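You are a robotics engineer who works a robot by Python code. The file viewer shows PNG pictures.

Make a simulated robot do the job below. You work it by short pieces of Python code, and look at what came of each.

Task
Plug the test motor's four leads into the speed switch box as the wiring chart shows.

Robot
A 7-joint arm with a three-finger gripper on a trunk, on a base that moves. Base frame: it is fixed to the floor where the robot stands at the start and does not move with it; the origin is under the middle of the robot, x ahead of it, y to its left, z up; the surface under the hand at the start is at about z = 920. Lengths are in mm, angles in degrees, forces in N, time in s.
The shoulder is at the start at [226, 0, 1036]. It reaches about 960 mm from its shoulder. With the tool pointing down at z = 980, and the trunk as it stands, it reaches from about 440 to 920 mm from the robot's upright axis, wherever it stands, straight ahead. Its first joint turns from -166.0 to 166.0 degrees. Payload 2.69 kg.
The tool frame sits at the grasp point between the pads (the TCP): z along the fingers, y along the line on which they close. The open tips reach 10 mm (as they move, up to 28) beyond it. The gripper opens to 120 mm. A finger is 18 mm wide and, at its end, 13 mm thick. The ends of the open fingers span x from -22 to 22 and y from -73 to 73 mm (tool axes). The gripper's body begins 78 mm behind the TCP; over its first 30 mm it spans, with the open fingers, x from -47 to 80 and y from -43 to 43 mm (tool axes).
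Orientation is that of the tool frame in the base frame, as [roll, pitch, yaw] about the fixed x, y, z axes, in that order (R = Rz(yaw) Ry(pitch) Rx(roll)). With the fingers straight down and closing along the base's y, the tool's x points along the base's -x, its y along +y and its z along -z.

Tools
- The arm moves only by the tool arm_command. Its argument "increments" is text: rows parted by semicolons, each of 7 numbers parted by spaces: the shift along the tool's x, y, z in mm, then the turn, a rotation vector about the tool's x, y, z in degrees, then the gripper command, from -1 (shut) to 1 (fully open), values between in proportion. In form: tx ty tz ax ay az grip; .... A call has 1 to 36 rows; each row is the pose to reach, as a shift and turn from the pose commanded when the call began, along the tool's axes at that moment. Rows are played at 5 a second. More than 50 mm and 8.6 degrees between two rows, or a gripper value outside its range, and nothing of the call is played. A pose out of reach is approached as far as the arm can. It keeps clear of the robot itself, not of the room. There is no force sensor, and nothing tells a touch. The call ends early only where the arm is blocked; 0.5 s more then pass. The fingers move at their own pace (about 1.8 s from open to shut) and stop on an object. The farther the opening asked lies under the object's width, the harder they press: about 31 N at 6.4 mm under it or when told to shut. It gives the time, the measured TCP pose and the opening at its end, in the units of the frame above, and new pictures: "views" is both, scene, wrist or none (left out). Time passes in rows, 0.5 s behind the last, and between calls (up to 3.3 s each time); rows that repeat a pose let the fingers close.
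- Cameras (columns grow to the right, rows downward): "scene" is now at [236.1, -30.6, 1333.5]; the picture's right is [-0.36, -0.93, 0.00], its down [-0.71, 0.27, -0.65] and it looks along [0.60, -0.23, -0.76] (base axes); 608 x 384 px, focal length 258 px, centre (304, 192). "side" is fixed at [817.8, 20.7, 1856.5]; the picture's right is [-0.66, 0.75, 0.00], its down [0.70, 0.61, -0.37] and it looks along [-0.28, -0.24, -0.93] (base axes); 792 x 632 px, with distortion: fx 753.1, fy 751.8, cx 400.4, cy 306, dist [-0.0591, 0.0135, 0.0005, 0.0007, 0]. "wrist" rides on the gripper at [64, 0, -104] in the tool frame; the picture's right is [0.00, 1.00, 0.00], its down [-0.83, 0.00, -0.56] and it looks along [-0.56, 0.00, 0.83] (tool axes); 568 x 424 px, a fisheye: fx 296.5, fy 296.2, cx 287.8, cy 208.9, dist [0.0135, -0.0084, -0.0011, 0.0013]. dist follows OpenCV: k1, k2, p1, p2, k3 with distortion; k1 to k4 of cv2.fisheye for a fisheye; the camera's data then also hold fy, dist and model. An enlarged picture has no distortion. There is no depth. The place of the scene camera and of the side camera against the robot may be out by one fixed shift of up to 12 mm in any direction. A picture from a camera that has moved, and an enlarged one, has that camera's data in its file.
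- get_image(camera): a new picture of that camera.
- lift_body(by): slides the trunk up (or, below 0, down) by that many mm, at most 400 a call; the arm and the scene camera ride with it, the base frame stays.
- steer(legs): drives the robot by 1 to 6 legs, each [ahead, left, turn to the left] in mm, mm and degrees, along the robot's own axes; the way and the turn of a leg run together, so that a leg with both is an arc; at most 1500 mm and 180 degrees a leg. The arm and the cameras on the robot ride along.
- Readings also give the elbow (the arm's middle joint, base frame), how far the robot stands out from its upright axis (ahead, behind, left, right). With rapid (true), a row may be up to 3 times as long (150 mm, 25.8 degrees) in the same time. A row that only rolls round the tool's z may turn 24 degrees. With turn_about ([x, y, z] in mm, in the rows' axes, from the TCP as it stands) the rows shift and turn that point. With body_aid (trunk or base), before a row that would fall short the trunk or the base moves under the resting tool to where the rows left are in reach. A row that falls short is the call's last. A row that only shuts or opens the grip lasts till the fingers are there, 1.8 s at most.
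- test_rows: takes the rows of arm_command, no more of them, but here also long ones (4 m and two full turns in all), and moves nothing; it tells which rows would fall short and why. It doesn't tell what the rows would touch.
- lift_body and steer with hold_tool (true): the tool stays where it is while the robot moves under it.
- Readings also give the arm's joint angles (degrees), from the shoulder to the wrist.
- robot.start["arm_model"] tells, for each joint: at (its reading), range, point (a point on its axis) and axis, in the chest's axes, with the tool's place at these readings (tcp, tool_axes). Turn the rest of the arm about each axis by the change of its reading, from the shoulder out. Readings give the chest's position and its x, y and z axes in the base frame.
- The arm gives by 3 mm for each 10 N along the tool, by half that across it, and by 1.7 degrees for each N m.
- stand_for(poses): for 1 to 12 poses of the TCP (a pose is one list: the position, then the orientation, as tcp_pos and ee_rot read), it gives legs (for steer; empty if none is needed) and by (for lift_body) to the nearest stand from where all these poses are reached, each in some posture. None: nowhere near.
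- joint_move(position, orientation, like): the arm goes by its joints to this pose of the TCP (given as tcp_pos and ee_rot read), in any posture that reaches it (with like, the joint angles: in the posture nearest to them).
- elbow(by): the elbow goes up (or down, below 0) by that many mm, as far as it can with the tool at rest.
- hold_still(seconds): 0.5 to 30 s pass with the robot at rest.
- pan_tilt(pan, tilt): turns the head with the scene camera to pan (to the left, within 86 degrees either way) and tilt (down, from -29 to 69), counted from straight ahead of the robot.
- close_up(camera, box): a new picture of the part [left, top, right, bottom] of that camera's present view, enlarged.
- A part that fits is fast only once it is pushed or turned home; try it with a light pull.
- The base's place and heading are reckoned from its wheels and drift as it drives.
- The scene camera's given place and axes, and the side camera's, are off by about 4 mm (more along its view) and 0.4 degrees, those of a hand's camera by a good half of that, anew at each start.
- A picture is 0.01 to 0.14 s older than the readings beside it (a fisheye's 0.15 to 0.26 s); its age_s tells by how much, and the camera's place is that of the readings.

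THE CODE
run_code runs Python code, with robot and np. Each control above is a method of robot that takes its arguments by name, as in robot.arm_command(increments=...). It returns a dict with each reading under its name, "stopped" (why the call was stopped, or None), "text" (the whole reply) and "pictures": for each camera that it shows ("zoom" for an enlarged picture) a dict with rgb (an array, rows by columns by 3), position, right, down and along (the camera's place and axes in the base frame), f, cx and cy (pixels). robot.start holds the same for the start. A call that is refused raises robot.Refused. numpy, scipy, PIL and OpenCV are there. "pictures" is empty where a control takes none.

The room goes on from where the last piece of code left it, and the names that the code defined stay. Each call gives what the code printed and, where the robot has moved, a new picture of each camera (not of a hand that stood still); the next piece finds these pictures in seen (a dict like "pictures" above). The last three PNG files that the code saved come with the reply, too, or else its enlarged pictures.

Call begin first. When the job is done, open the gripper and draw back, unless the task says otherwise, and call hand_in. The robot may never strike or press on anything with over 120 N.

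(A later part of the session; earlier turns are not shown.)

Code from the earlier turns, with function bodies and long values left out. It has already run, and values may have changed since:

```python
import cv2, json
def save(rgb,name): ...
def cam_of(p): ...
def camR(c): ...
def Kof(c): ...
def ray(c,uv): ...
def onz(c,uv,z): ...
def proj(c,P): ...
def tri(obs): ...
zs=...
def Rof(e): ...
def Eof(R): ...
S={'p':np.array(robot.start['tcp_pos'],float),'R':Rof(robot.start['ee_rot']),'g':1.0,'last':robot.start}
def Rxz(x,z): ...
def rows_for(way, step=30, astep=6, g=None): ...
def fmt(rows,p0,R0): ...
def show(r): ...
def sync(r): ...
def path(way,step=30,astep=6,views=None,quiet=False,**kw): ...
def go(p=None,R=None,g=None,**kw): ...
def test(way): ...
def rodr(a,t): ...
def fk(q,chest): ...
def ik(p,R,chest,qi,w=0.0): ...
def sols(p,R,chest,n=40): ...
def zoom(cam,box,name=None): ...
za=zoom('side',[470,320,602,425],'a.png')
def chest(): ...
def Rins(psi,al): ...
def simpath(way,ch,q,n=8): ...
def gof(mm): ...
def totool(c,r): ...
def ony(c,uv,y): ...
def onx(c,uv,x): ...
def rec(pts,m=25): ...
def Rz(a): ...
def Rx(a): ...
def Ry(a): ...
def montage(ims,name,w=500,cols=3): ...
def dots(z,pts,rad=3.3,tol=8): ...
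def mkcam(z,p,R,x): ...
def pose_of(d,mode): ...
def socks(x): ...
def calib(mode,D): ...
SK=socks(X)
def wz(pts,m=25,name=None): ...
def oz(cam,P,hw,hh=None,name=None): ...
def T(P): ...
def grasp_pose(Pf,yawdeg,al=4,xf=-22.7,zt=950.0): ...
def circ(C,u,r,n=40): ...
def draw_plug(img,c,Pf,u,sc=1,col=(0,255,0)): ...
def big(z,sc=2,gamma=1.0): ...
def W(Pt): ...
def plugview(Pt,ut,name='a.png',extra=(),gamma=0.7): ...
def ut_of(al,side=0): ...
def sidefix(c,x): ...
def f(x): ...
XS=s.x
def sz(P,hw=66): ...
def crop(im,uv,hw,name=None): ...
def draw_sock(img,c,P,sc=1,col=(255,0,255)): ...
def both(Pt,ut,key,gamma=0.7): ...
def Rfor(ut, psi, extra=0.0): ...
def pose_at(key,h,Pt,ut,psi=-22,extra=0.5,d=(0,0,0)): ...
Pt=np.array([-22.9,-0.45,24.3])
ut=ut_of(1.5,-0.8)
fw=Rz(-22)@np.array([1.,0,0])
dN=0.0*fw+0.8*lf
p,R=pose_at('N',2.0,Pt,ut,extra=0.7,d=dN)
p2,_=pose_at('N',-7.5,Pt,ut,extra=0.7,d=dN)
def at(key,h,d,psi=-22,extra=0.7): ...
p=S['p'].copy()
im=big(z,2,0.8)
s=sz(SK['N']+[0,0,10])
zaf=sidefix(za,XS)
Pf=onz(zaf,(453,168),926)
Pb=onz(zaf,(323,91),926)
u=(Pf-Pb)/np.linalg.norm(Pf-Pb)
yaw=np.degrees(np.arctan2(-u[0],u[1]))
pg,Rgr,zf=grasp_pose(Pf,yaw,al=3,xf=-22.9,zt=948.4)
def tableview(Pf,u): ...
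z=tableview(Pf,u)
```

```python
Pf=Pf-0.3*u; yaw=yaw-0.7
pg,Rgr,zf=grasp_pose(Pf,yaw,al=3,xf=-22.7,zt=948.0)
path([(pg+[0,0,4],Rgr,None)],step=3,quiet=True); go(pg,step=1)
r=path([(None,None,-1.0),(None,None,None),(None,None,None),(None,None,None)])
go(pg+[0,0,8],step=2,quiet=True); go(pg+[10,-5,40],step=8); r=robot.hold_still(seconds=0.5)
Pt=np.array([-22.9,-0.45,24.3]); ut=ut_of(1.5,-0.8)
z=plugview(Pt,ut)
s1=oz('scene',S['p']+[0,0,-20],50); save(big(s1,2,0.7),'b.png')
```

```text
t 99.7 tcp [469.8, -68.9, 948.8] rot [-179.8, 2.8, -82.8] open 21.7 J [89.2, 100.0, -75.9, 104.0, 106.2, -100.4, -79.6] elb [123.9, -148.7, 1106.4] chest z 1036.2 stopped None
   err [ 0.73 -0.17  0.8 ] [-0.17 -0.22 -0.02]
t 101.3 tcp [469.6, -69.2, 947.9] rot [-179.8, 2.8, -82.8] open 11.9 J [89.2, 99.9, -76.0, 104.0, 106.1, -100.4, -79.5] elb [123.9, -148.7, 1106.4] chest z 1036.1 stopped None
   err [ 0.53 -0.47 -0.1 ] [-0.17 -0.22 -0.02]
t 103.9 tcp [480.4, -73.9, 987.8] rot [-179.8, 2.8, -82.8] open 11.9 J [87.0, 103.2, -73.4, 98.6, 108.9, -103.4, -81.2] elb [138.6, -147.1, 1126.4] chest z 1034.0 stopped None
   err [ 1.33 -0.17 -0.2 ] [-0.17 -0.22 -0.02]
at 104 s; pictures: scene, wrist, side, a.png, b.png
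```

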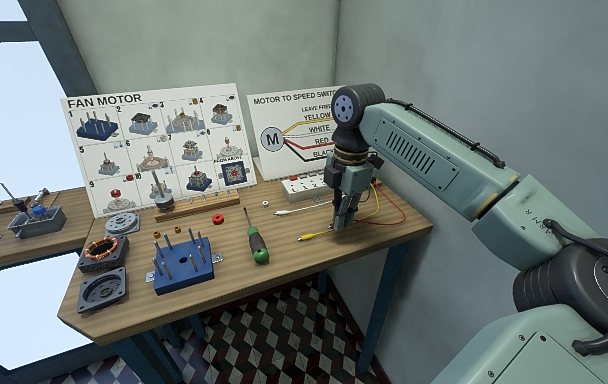

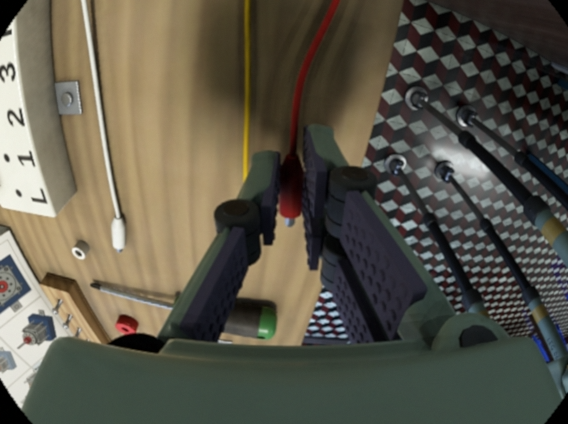

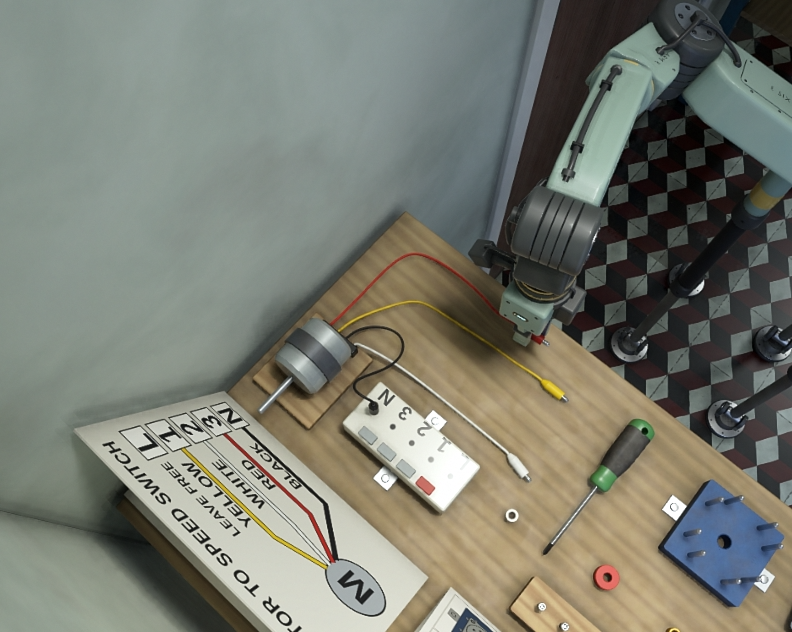

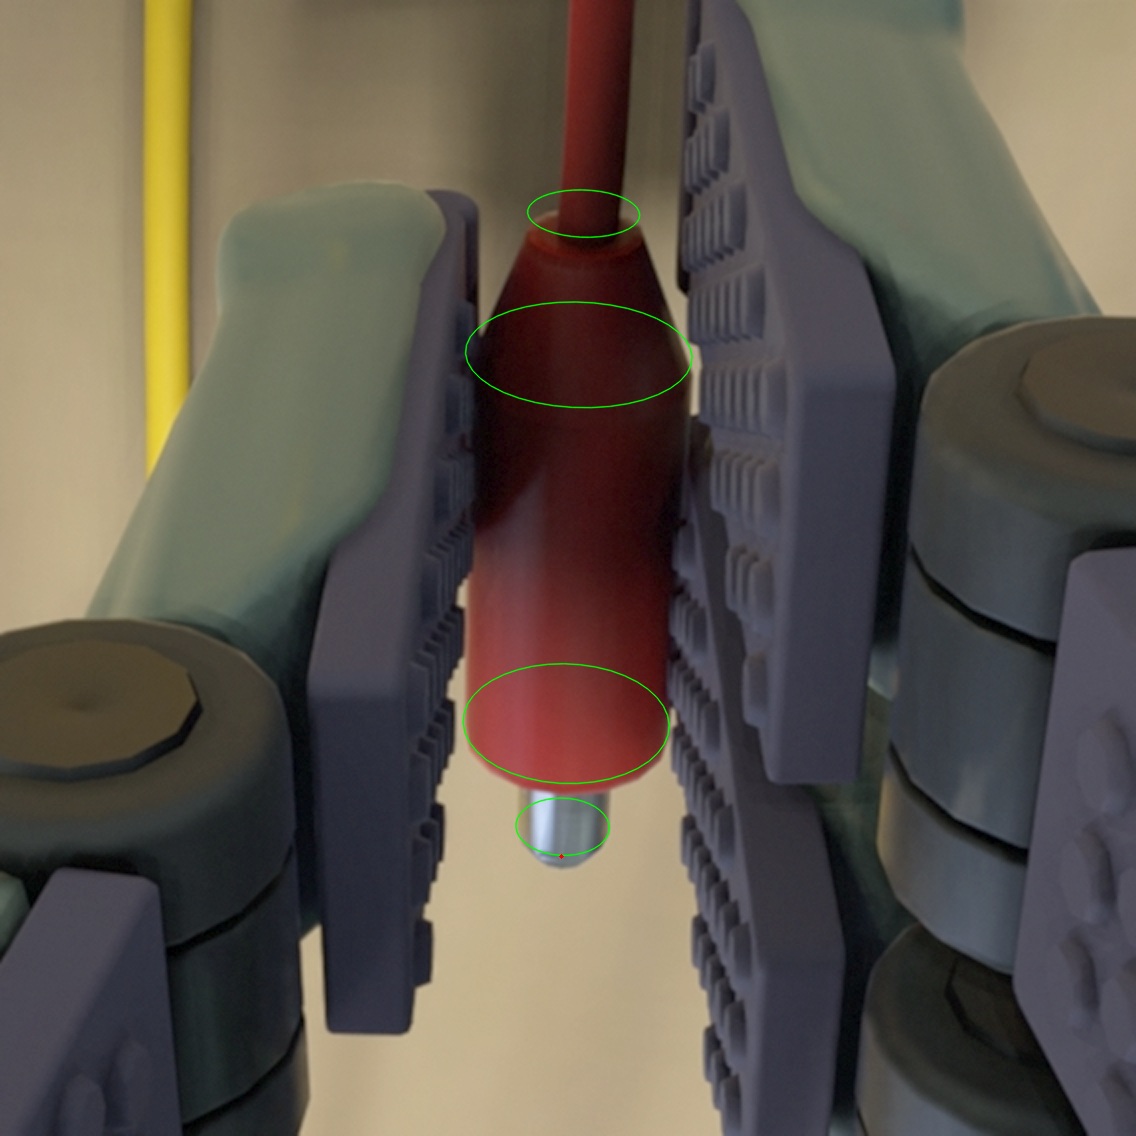

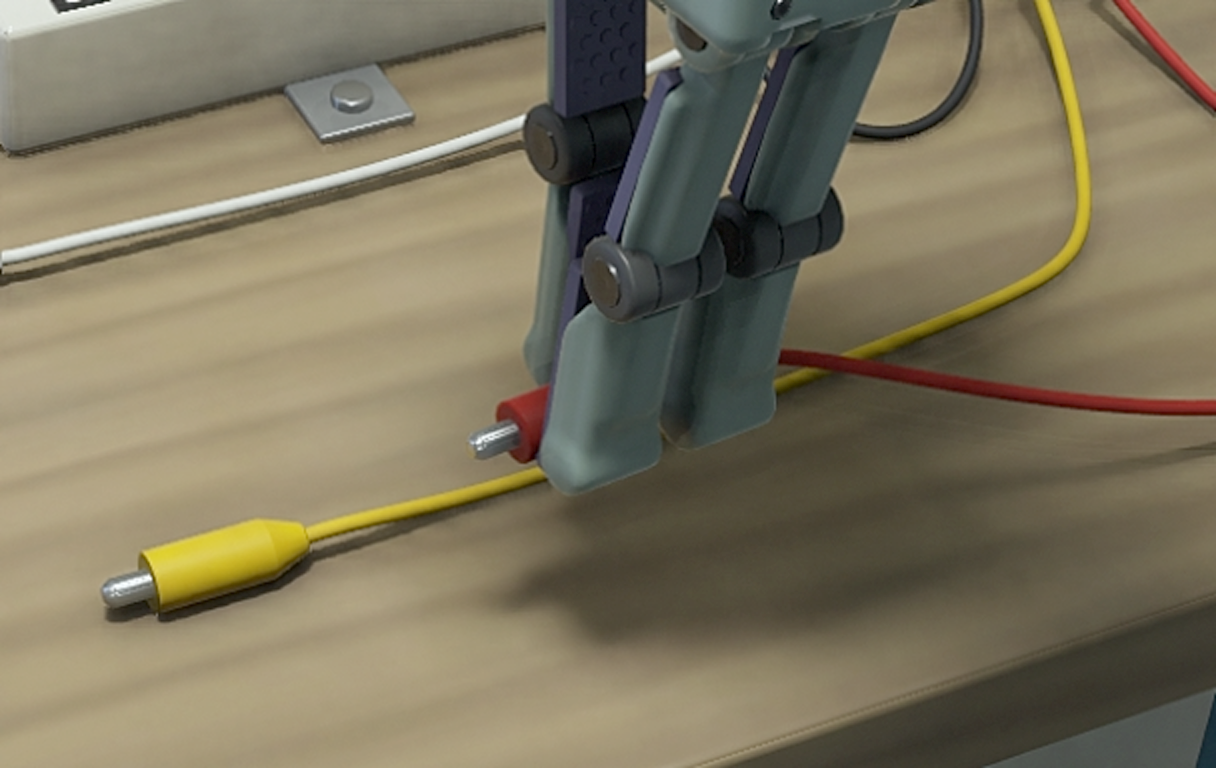

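```python
Pt=np.array([-23.0,-0.35,23.5]); ut=ut_of(2.5,-0.7); PSI=-25
fw=Rz(PSI)@np.array([1.,0,0]); lf=Rz(PSI)@np.array([0,1.,0])
d3=0.7*lf
p,R=at('3',8,d3,psi=PSI,extra=0.3)
r=path([([530,-55,1025],None,None),([580,-55,1035],Rins(-50,45),None),([610,-65,1028],R,None),(p+[0,0,20]-15*fw,None,None),(p,None,None)],step=12,astep=4)
robot.hold_still(seconds=0.5)
z,s=both(Pt,ut,'3')
```

```text
t 113.5 tcp [658.5, -111.4, 997.5] rot [165.0, -86.9, -10.1] open 11.9 J [90.8, 90.1, -94.5, 120.5, -1.4, -54.5, -88.1] elb [117.6, -159.6, 1035.5] chest z 1038.8 stopped None
   err [ 0.81  0.03 -0.24] [-0.01  0.22 -0.12]
at 114 s; pictures: scene, wrist, side, a.png, b.png
```

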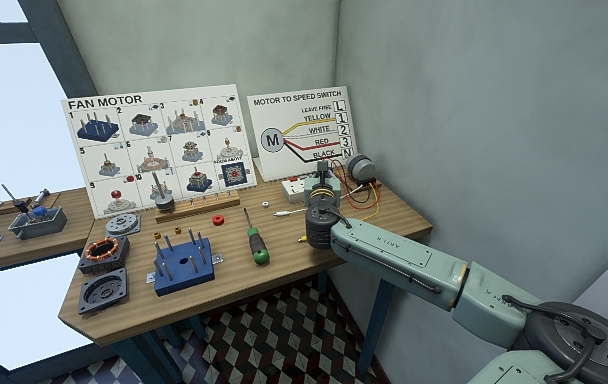

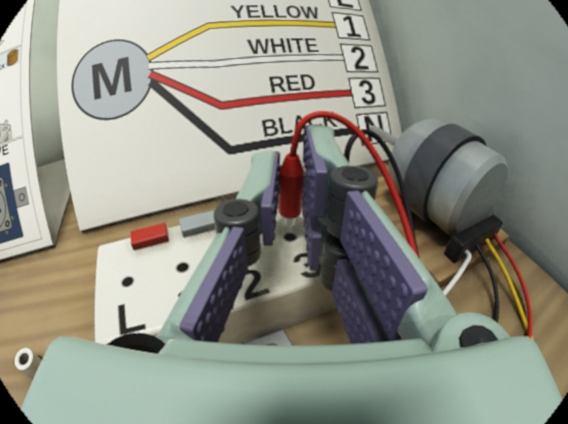

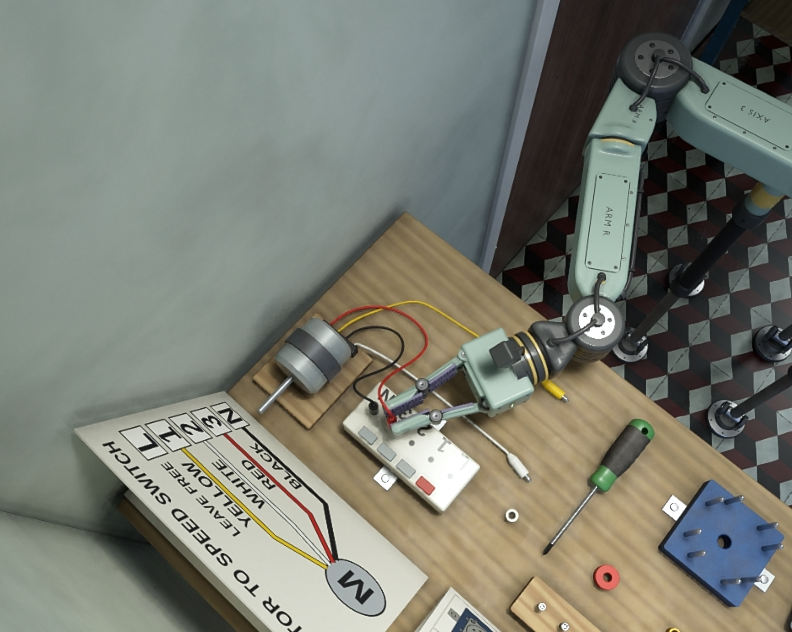

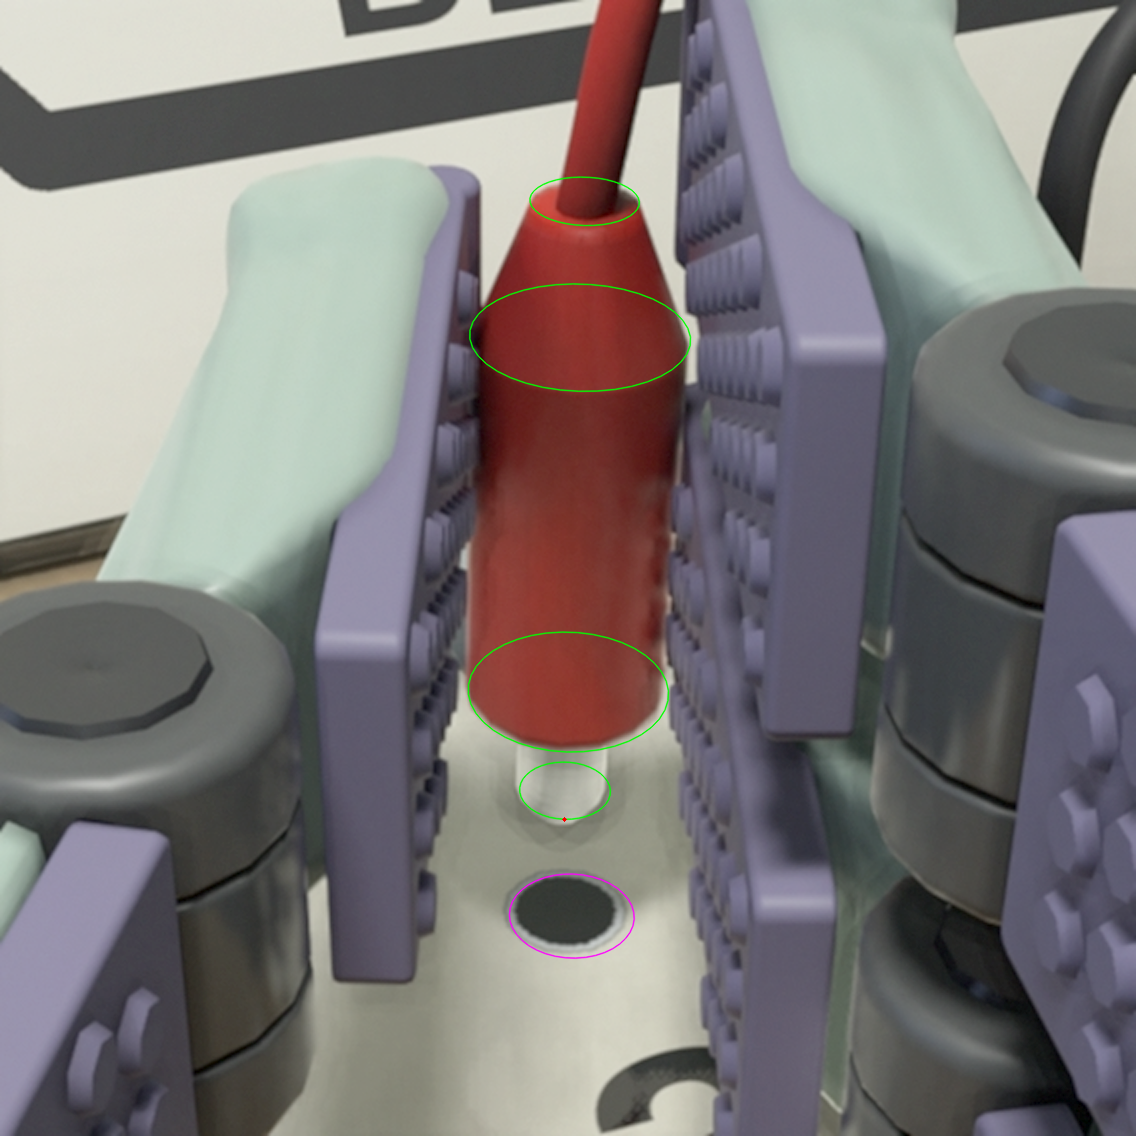

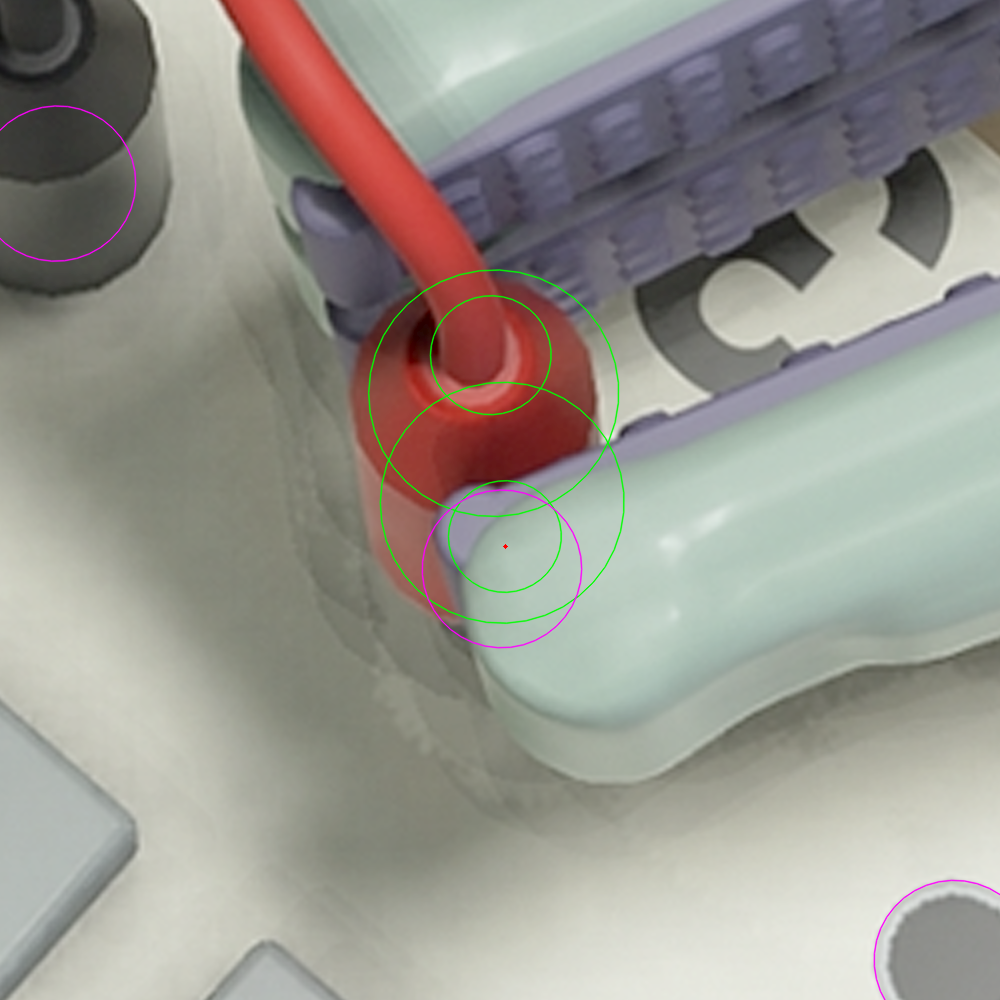

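```python
Pt=np.array([-23.3,-0.45,24.4]); ut=ut_of(2.0,-0.7)
d3=0.4*lf
p,R=at('3',2.5,d3,psi=PSI,extra=0.5)
go(p,R,step=2); robot.hold_still(seconds=0.5)
z,s=both(Pt,ut,'3')
```

```text
t 115.1 tcp [656.6, -111.9, 993.2] rot [163.2, -87.4, -8.2] open 11.9 J [91.0, 89.1, -95.0, 120.6, -3.0, -54.5, -87.8] elb [114.4, -159.1, 1028.9] chest z 1038.8 stopped None
   err [-0.04 -0.53  0.74] [-0.05  0.01 -0.01]
at 116 s; pictures: scene, wrist, side, a.png, b.png
```

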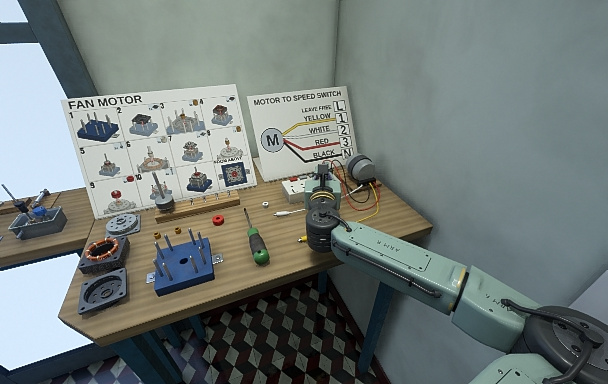

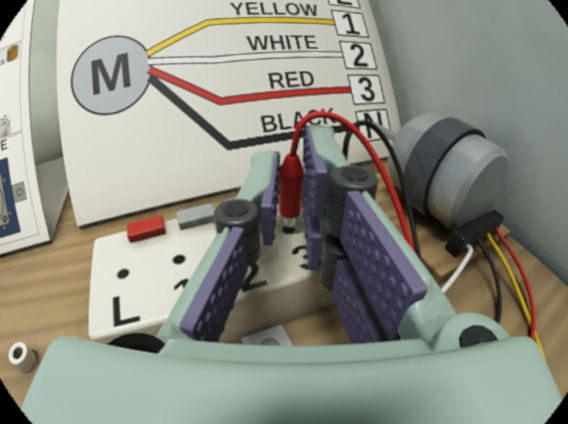

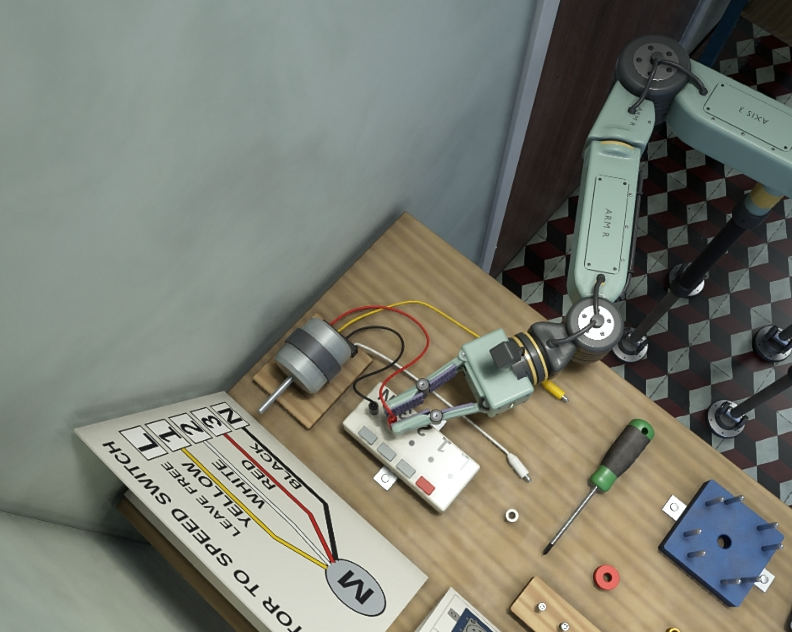

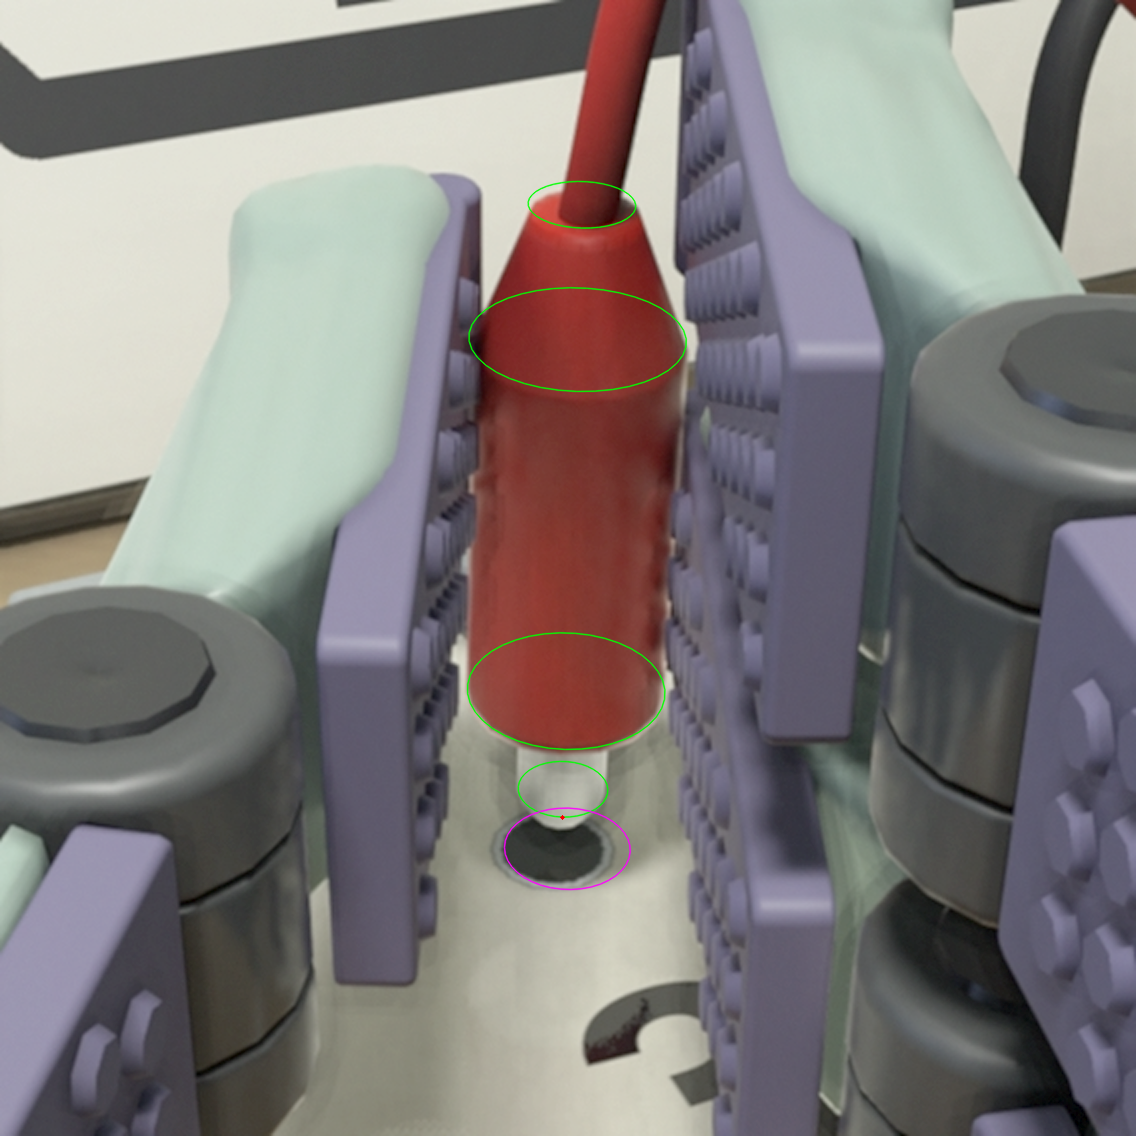

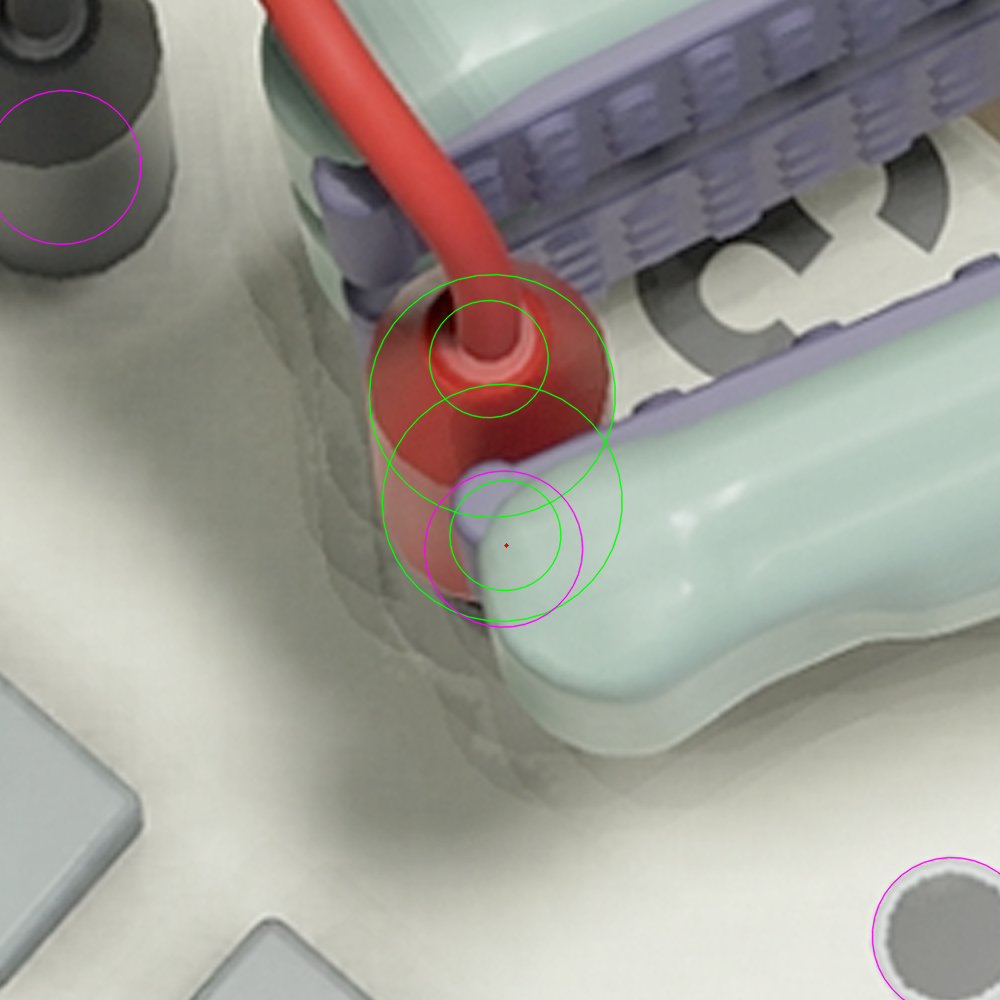

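```python
d3=0.85*lf
path([(at('3',2,d3,psi=PSI,extra=0.5)[0],R,None),(at('3',-6,d3,psi=PSI,extra=0.5)[0],R,None)],step=1); robot.hold_still(seconds=0.5)
z,s=both(Pt,ut,'3')
```

```text
t 117.5 tcp [656.7, -111.4, 987.2] rot [159.5, -87.7, -4.5] open 11.9 J [90.9, 88.1, -95.7, 120.5, -4.6, -54.5, -87.5] elb [115.2, -154.9, 1024.5] chest z 1038.9 stopped None
   err [-0.13 -0.44  3.24] [-0.24 -0.27 -0.01]
at 118 s; pictures: scene, wrist, side, a.png, b.png
```

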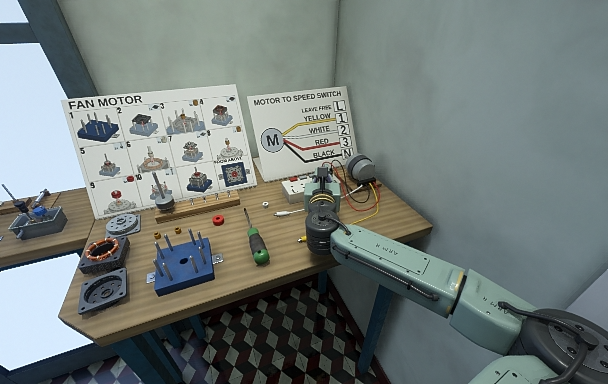

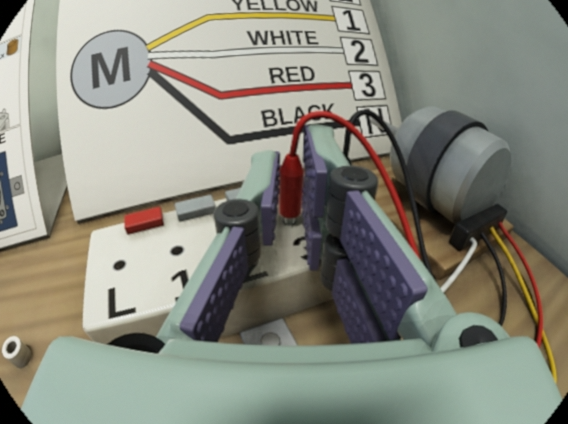

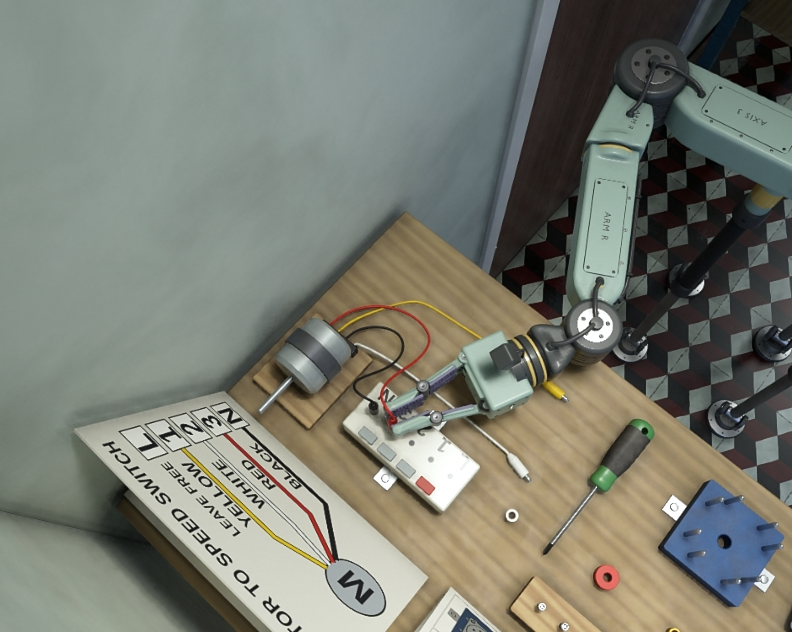

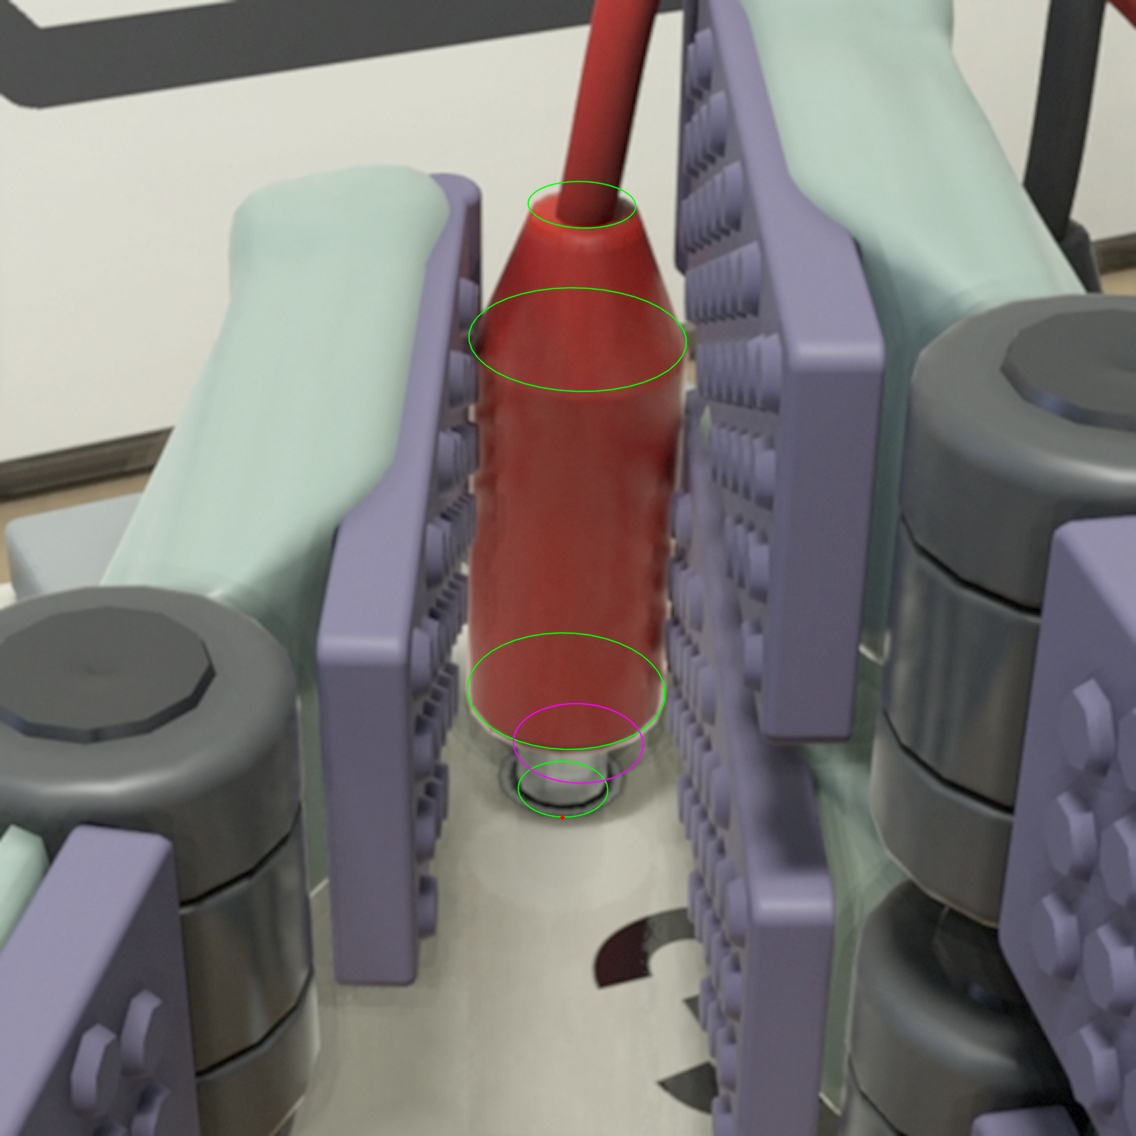

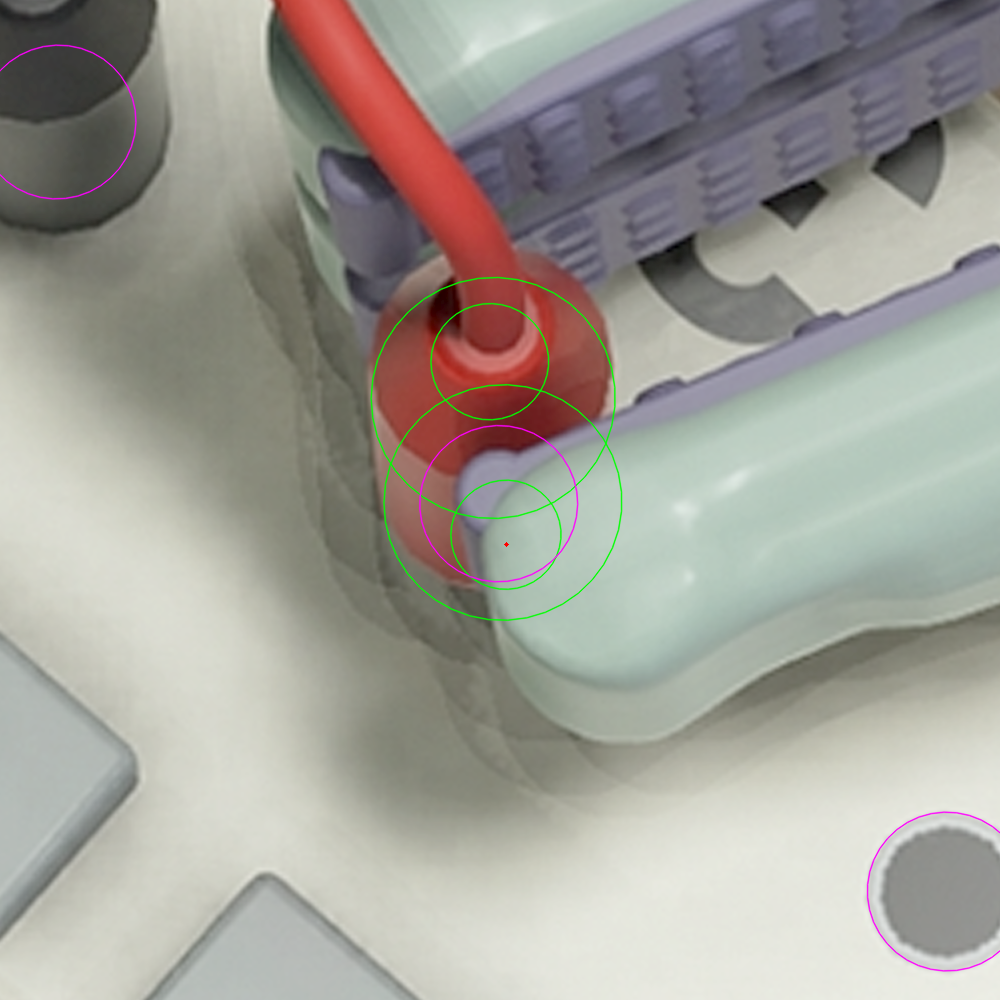

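```python
def push_series(key,d,hs,extra=0.5):
    ims=[]
    for h in hs:
        r=go(at(key,h,d,psi=PSI,extra=extra)[0],step=1); robot.hold_still(seconds=0.5)
        z=zoom('wrist',[252,175,328,251]); im=big(z,1,0.8).copy(); cv2.putText(im,'h=%.1f'%h,(8,28),0,0.9,(255,0,0),2); ims.append(im)
        if r['stopped']: break
    montage(ims,'a.png',w=568,cols=2); return ims
ims=push_series('3',d3,[-14,-16,-17.5])
```

```text
t 119.8 tcp [656.0, -111.1, 979.6] rot [155.2, -88.0, -0.1] open 11.9 J [90.9, 87.1, -96.4, 120.3, -6.4, -54.5, -87.2] elb [115.0, -158.8, 1015.2] chest z 1038.8 stopped None
   err [-0.83 -0.14  3.64] [-0.41 -0.56  0.09]
t 120.9 tcp [656.0, -111.0, 979.5] rot [151.0, -88.2, 4.0] open 11.9 J [90.9, 86.9, -96.5, 120.3, -6.7, -54.5, -87.2] elb [114.3, -161.8, 1015.8] chest z 1037.9 stopped None
   err [-0.83 -0.04  5.54] [-0.55 -0.77 -0.01]
t 121.9 tcp [655.9, -111.0, 979.4] rot [147.7, -88.3, 7.3] open 11.9 J [90.9, 86.8, -96.5, 120.2, -7.0, -54.5, -87.1] elb [113.9, -158.0, 1012.7] chest z 1037.9 stopped None
   err [-0.93 -0.04  6.94] [-0.64 -0.88 -0.  ]
at 123 s; pictures: scene, wrist, side, a.png
```

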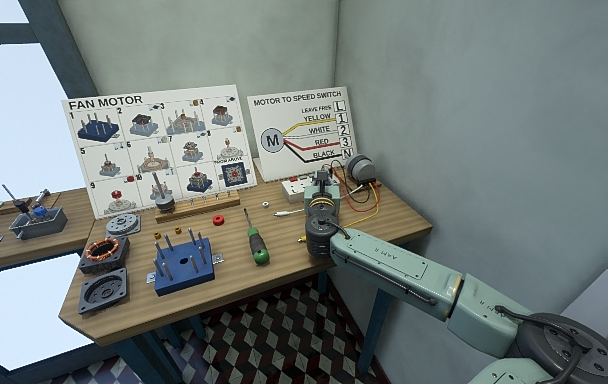

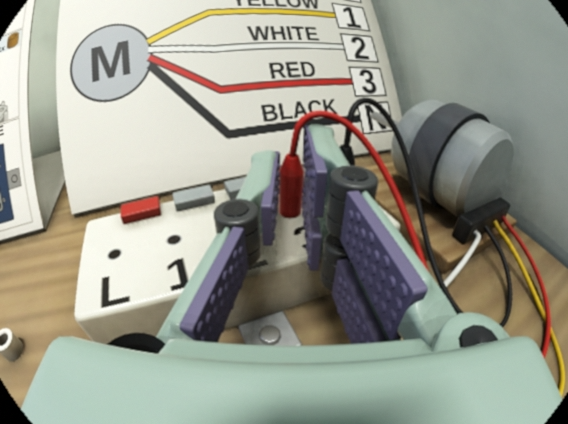

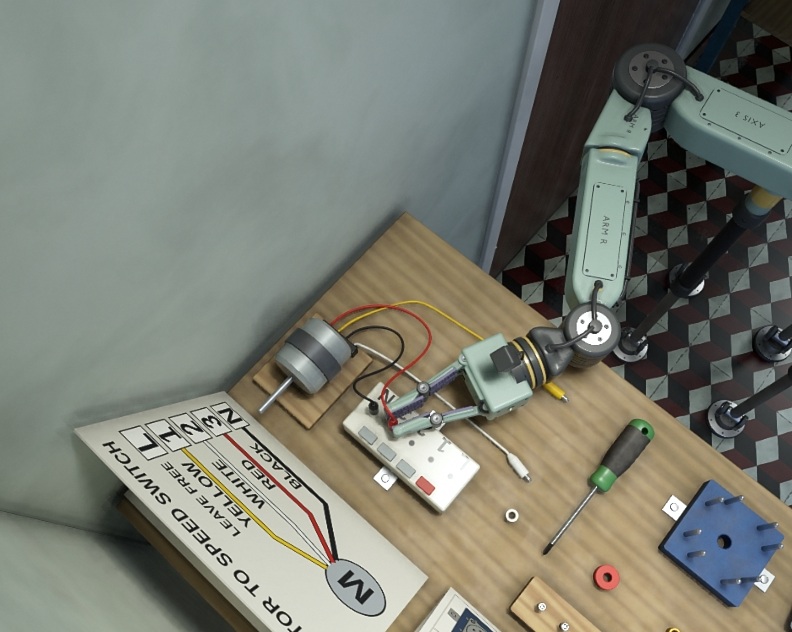

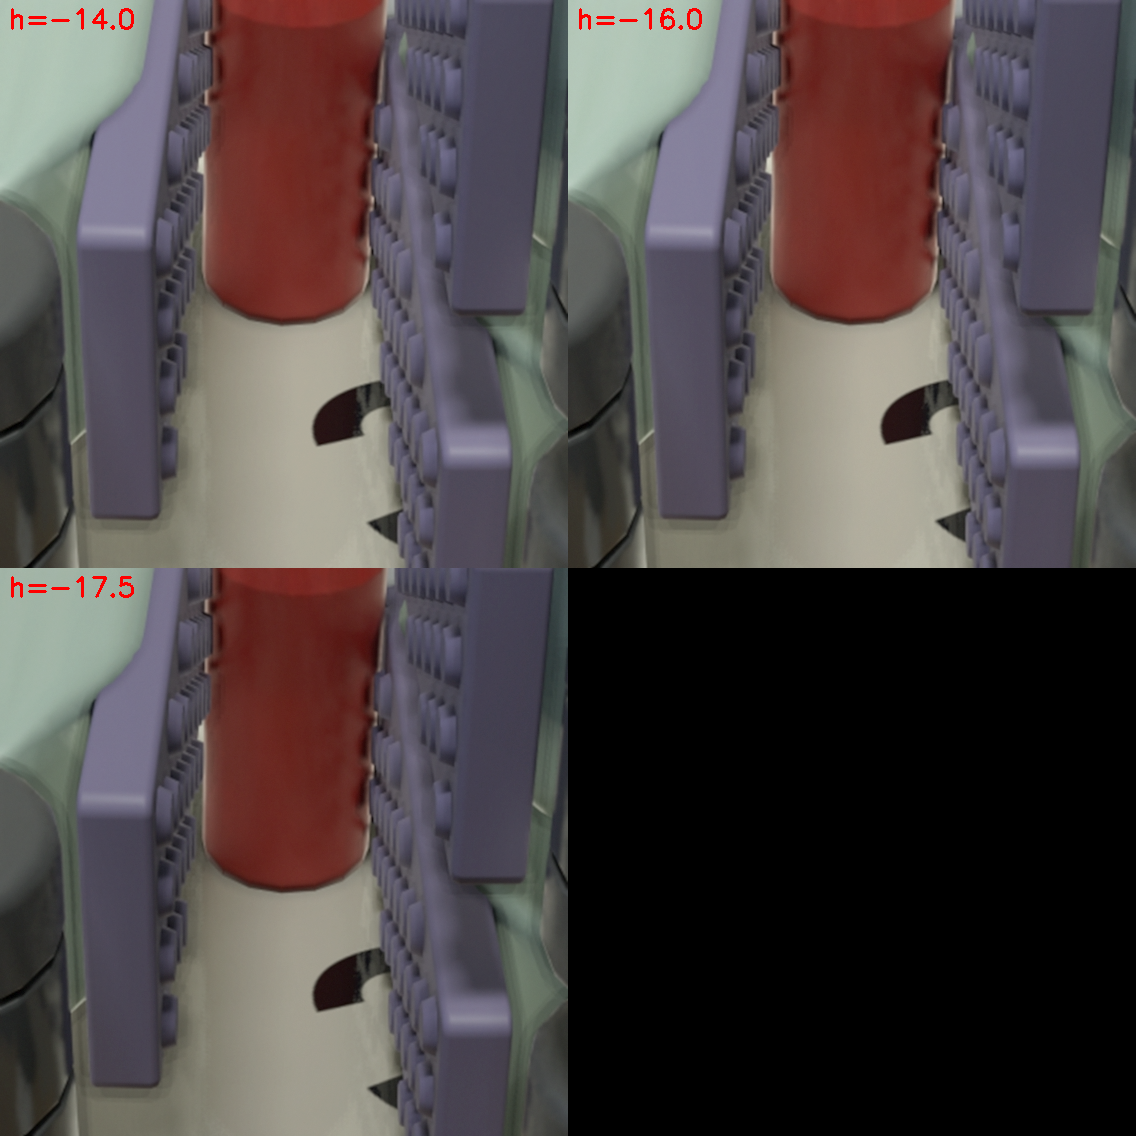

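```python
ims=push_series('3',d3,[-8,-16,-10.5])
```

```text
t 124.7 tcp [656.4, -111.3, 979.9] rot [164.4, -87.3, -9.4] open 11.9 J [90.9, 87.9, -96.1, 120.4, -4.6, -54.5, -87.5] elb [115.7, -158.4, 1020.0] chest z 1037.6 stopped None
   err [-0.43 -0.34 -2.06] [ 0.02  0.1  -0.02]
t 127.1 tcp [656.0, -111.0, 979.5] rot [152.6, -88.1, 2.4] open 11.9 J [90.9, 87.0, -96.4, 120.3, -6.6, -54.5, -87.2] elb [113.2, -158.2, 1014.4] chest z 1038.7 stopped None
   err [-0.83 -0.04  5.54] [-0.5  -0.66 -0.01]
t 129.0 tcp [656.3, -111.2, 979.8] rot [161.6, -87.4, -6.6] open 11.9 J [90.9, 87.6, -96.2, 120.4, -5.3, -54.5, -87.4] elb [114.3, -158.6, 1015.9] chest z 1038.5 stopped None
   err [-0.53 -0.24  0.34] [-0.12  0.02 -0.01]
at 130 s; pictures: scene, wrist, side, a.png
```

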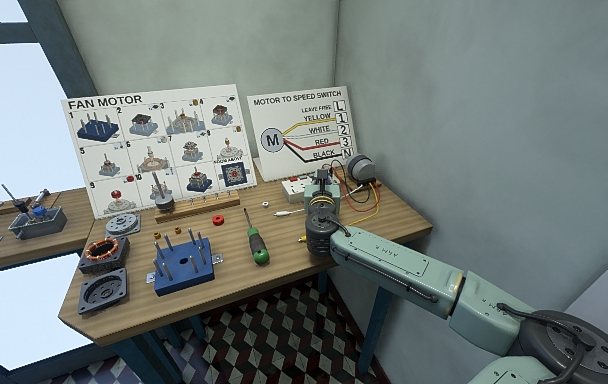

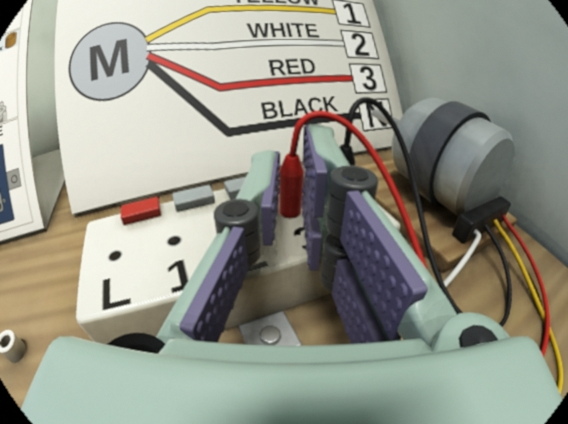

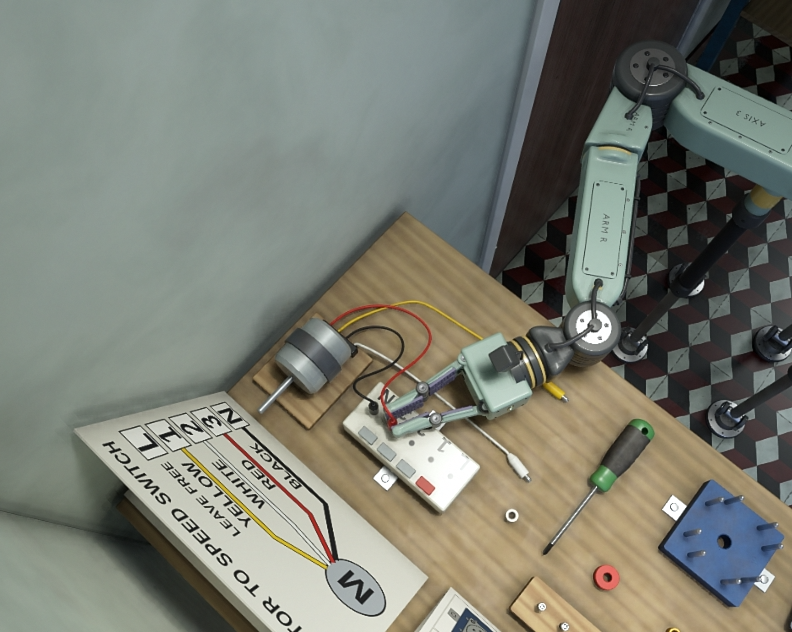

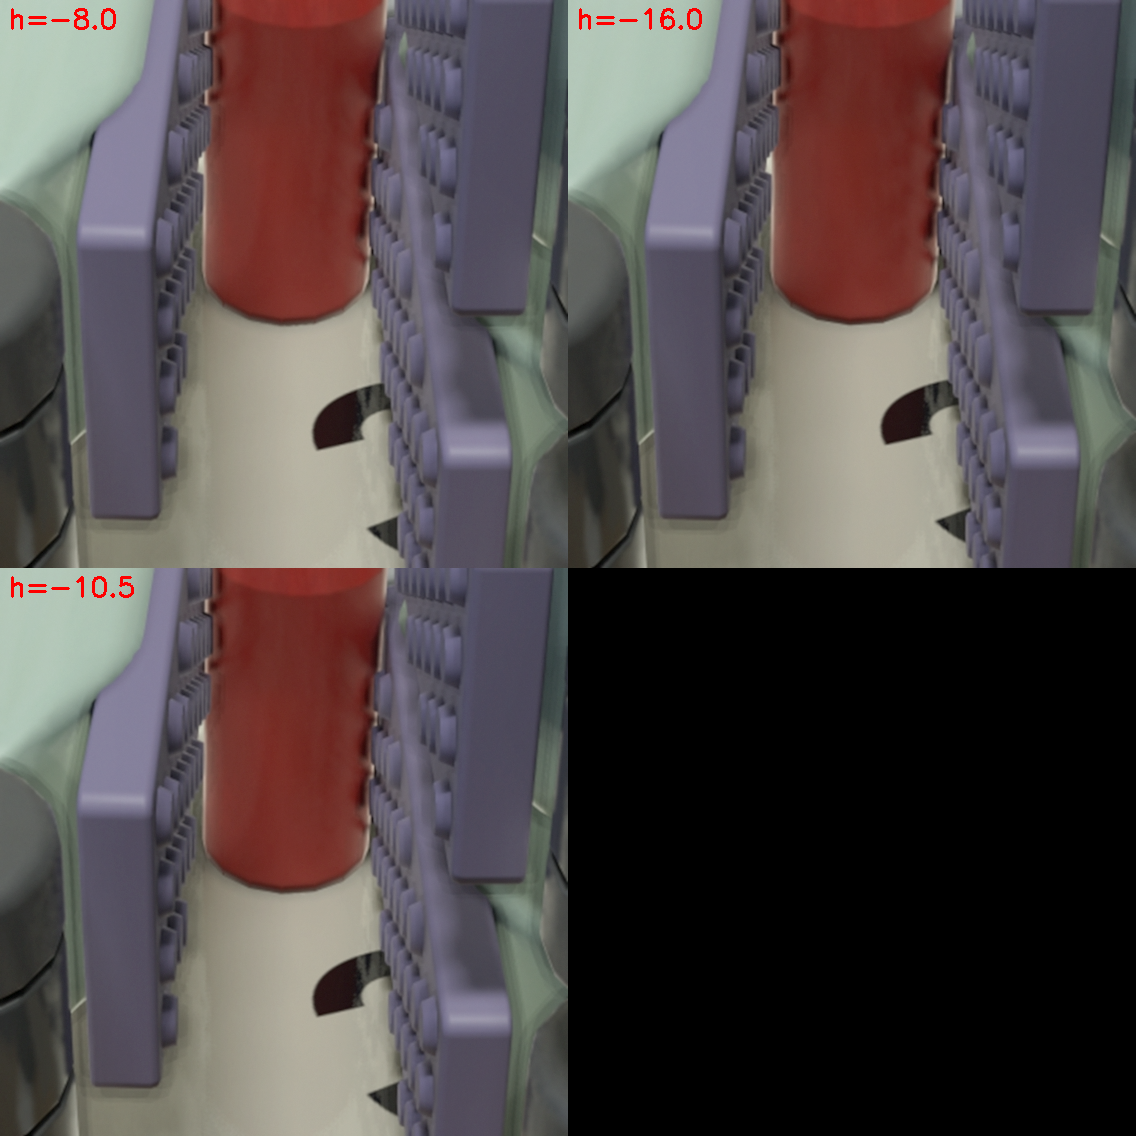

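```python
def release(op=20):
    path([(None,None,gof(op)),(None,None,None),(None,None,None)],quiet=True)
    p=S['p'].copy()
    return path([(p+[0,0,2.5]-2*fw,None,None),(p+[0,0,4]-25*fw+1.5*lf,None,None),(p+[0,0,18]-50*fw+12*lf,None,None)],step=4)
release(); robot.hold_still(seconds=0.5)
z=wz([SK['N']+[0,0,45],SK['3']-[0,0,10]],25); save(big(z,2,0.8),'b.png')
zsf=sidefix(zs,XS)
Pf=onz(zsf,(623,421),926); Pb=onz(zsf,(572,357),926); u=(Pf-Pb)/np.linalg.norm(Pf-Pb); yaw=np.degrees(np.arctan2(-u[0],u[1])); print(Pf,Pb,yaw)
pg,Rgr,zf=grasp_pose(Pf,yaw,al=3,xf=-22.7,zt=948.0); print(pg)
r=path([([590,-40,1035],None,gof(22)),([595,0,1045],Rins(-50,45),None),(pg+[0,0,70],Rgr,None),(pg+[0,0,16],None,None)],step=20,astep=6); robot.hold_still(seconds=0.5)
z=tableview(Pf,u)
```

```text
t 133.9 tcp [616.1, -78.8, 997.8] rot [162.5, -87.4, -7.5] open 19.7 J [94.7, 89.5, -94.9, 130.3, -2.6, -60.5, -88.3] elb [91.5, -159.4, 1031.1] chest z 1038.6 stopped None
   err [-0.48  0.16  0.34] [-0.08  0.02 -0.01]
[612.58  34.59 926.  ] [605.83   3.45 926.  ] -12.231592818441374
[607.52  11.24 948.  ]
t 140.5 tcp [607.9, 11.3, 965.6] rot [-180.0, 3.2, -101.9] open 22.0 J [64.3, 101.0, -77.5, 84.3, 102.6, -101.6, -55.3] elb [270.2, -103.0, 1110.0] chest z 1034.8 stopped None
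   err [0.38 0.06 1.6 ] [ 0.2  -0.04  0.33]
at 141 s; pictures: scene, wrist, side, b.png, a.png
```

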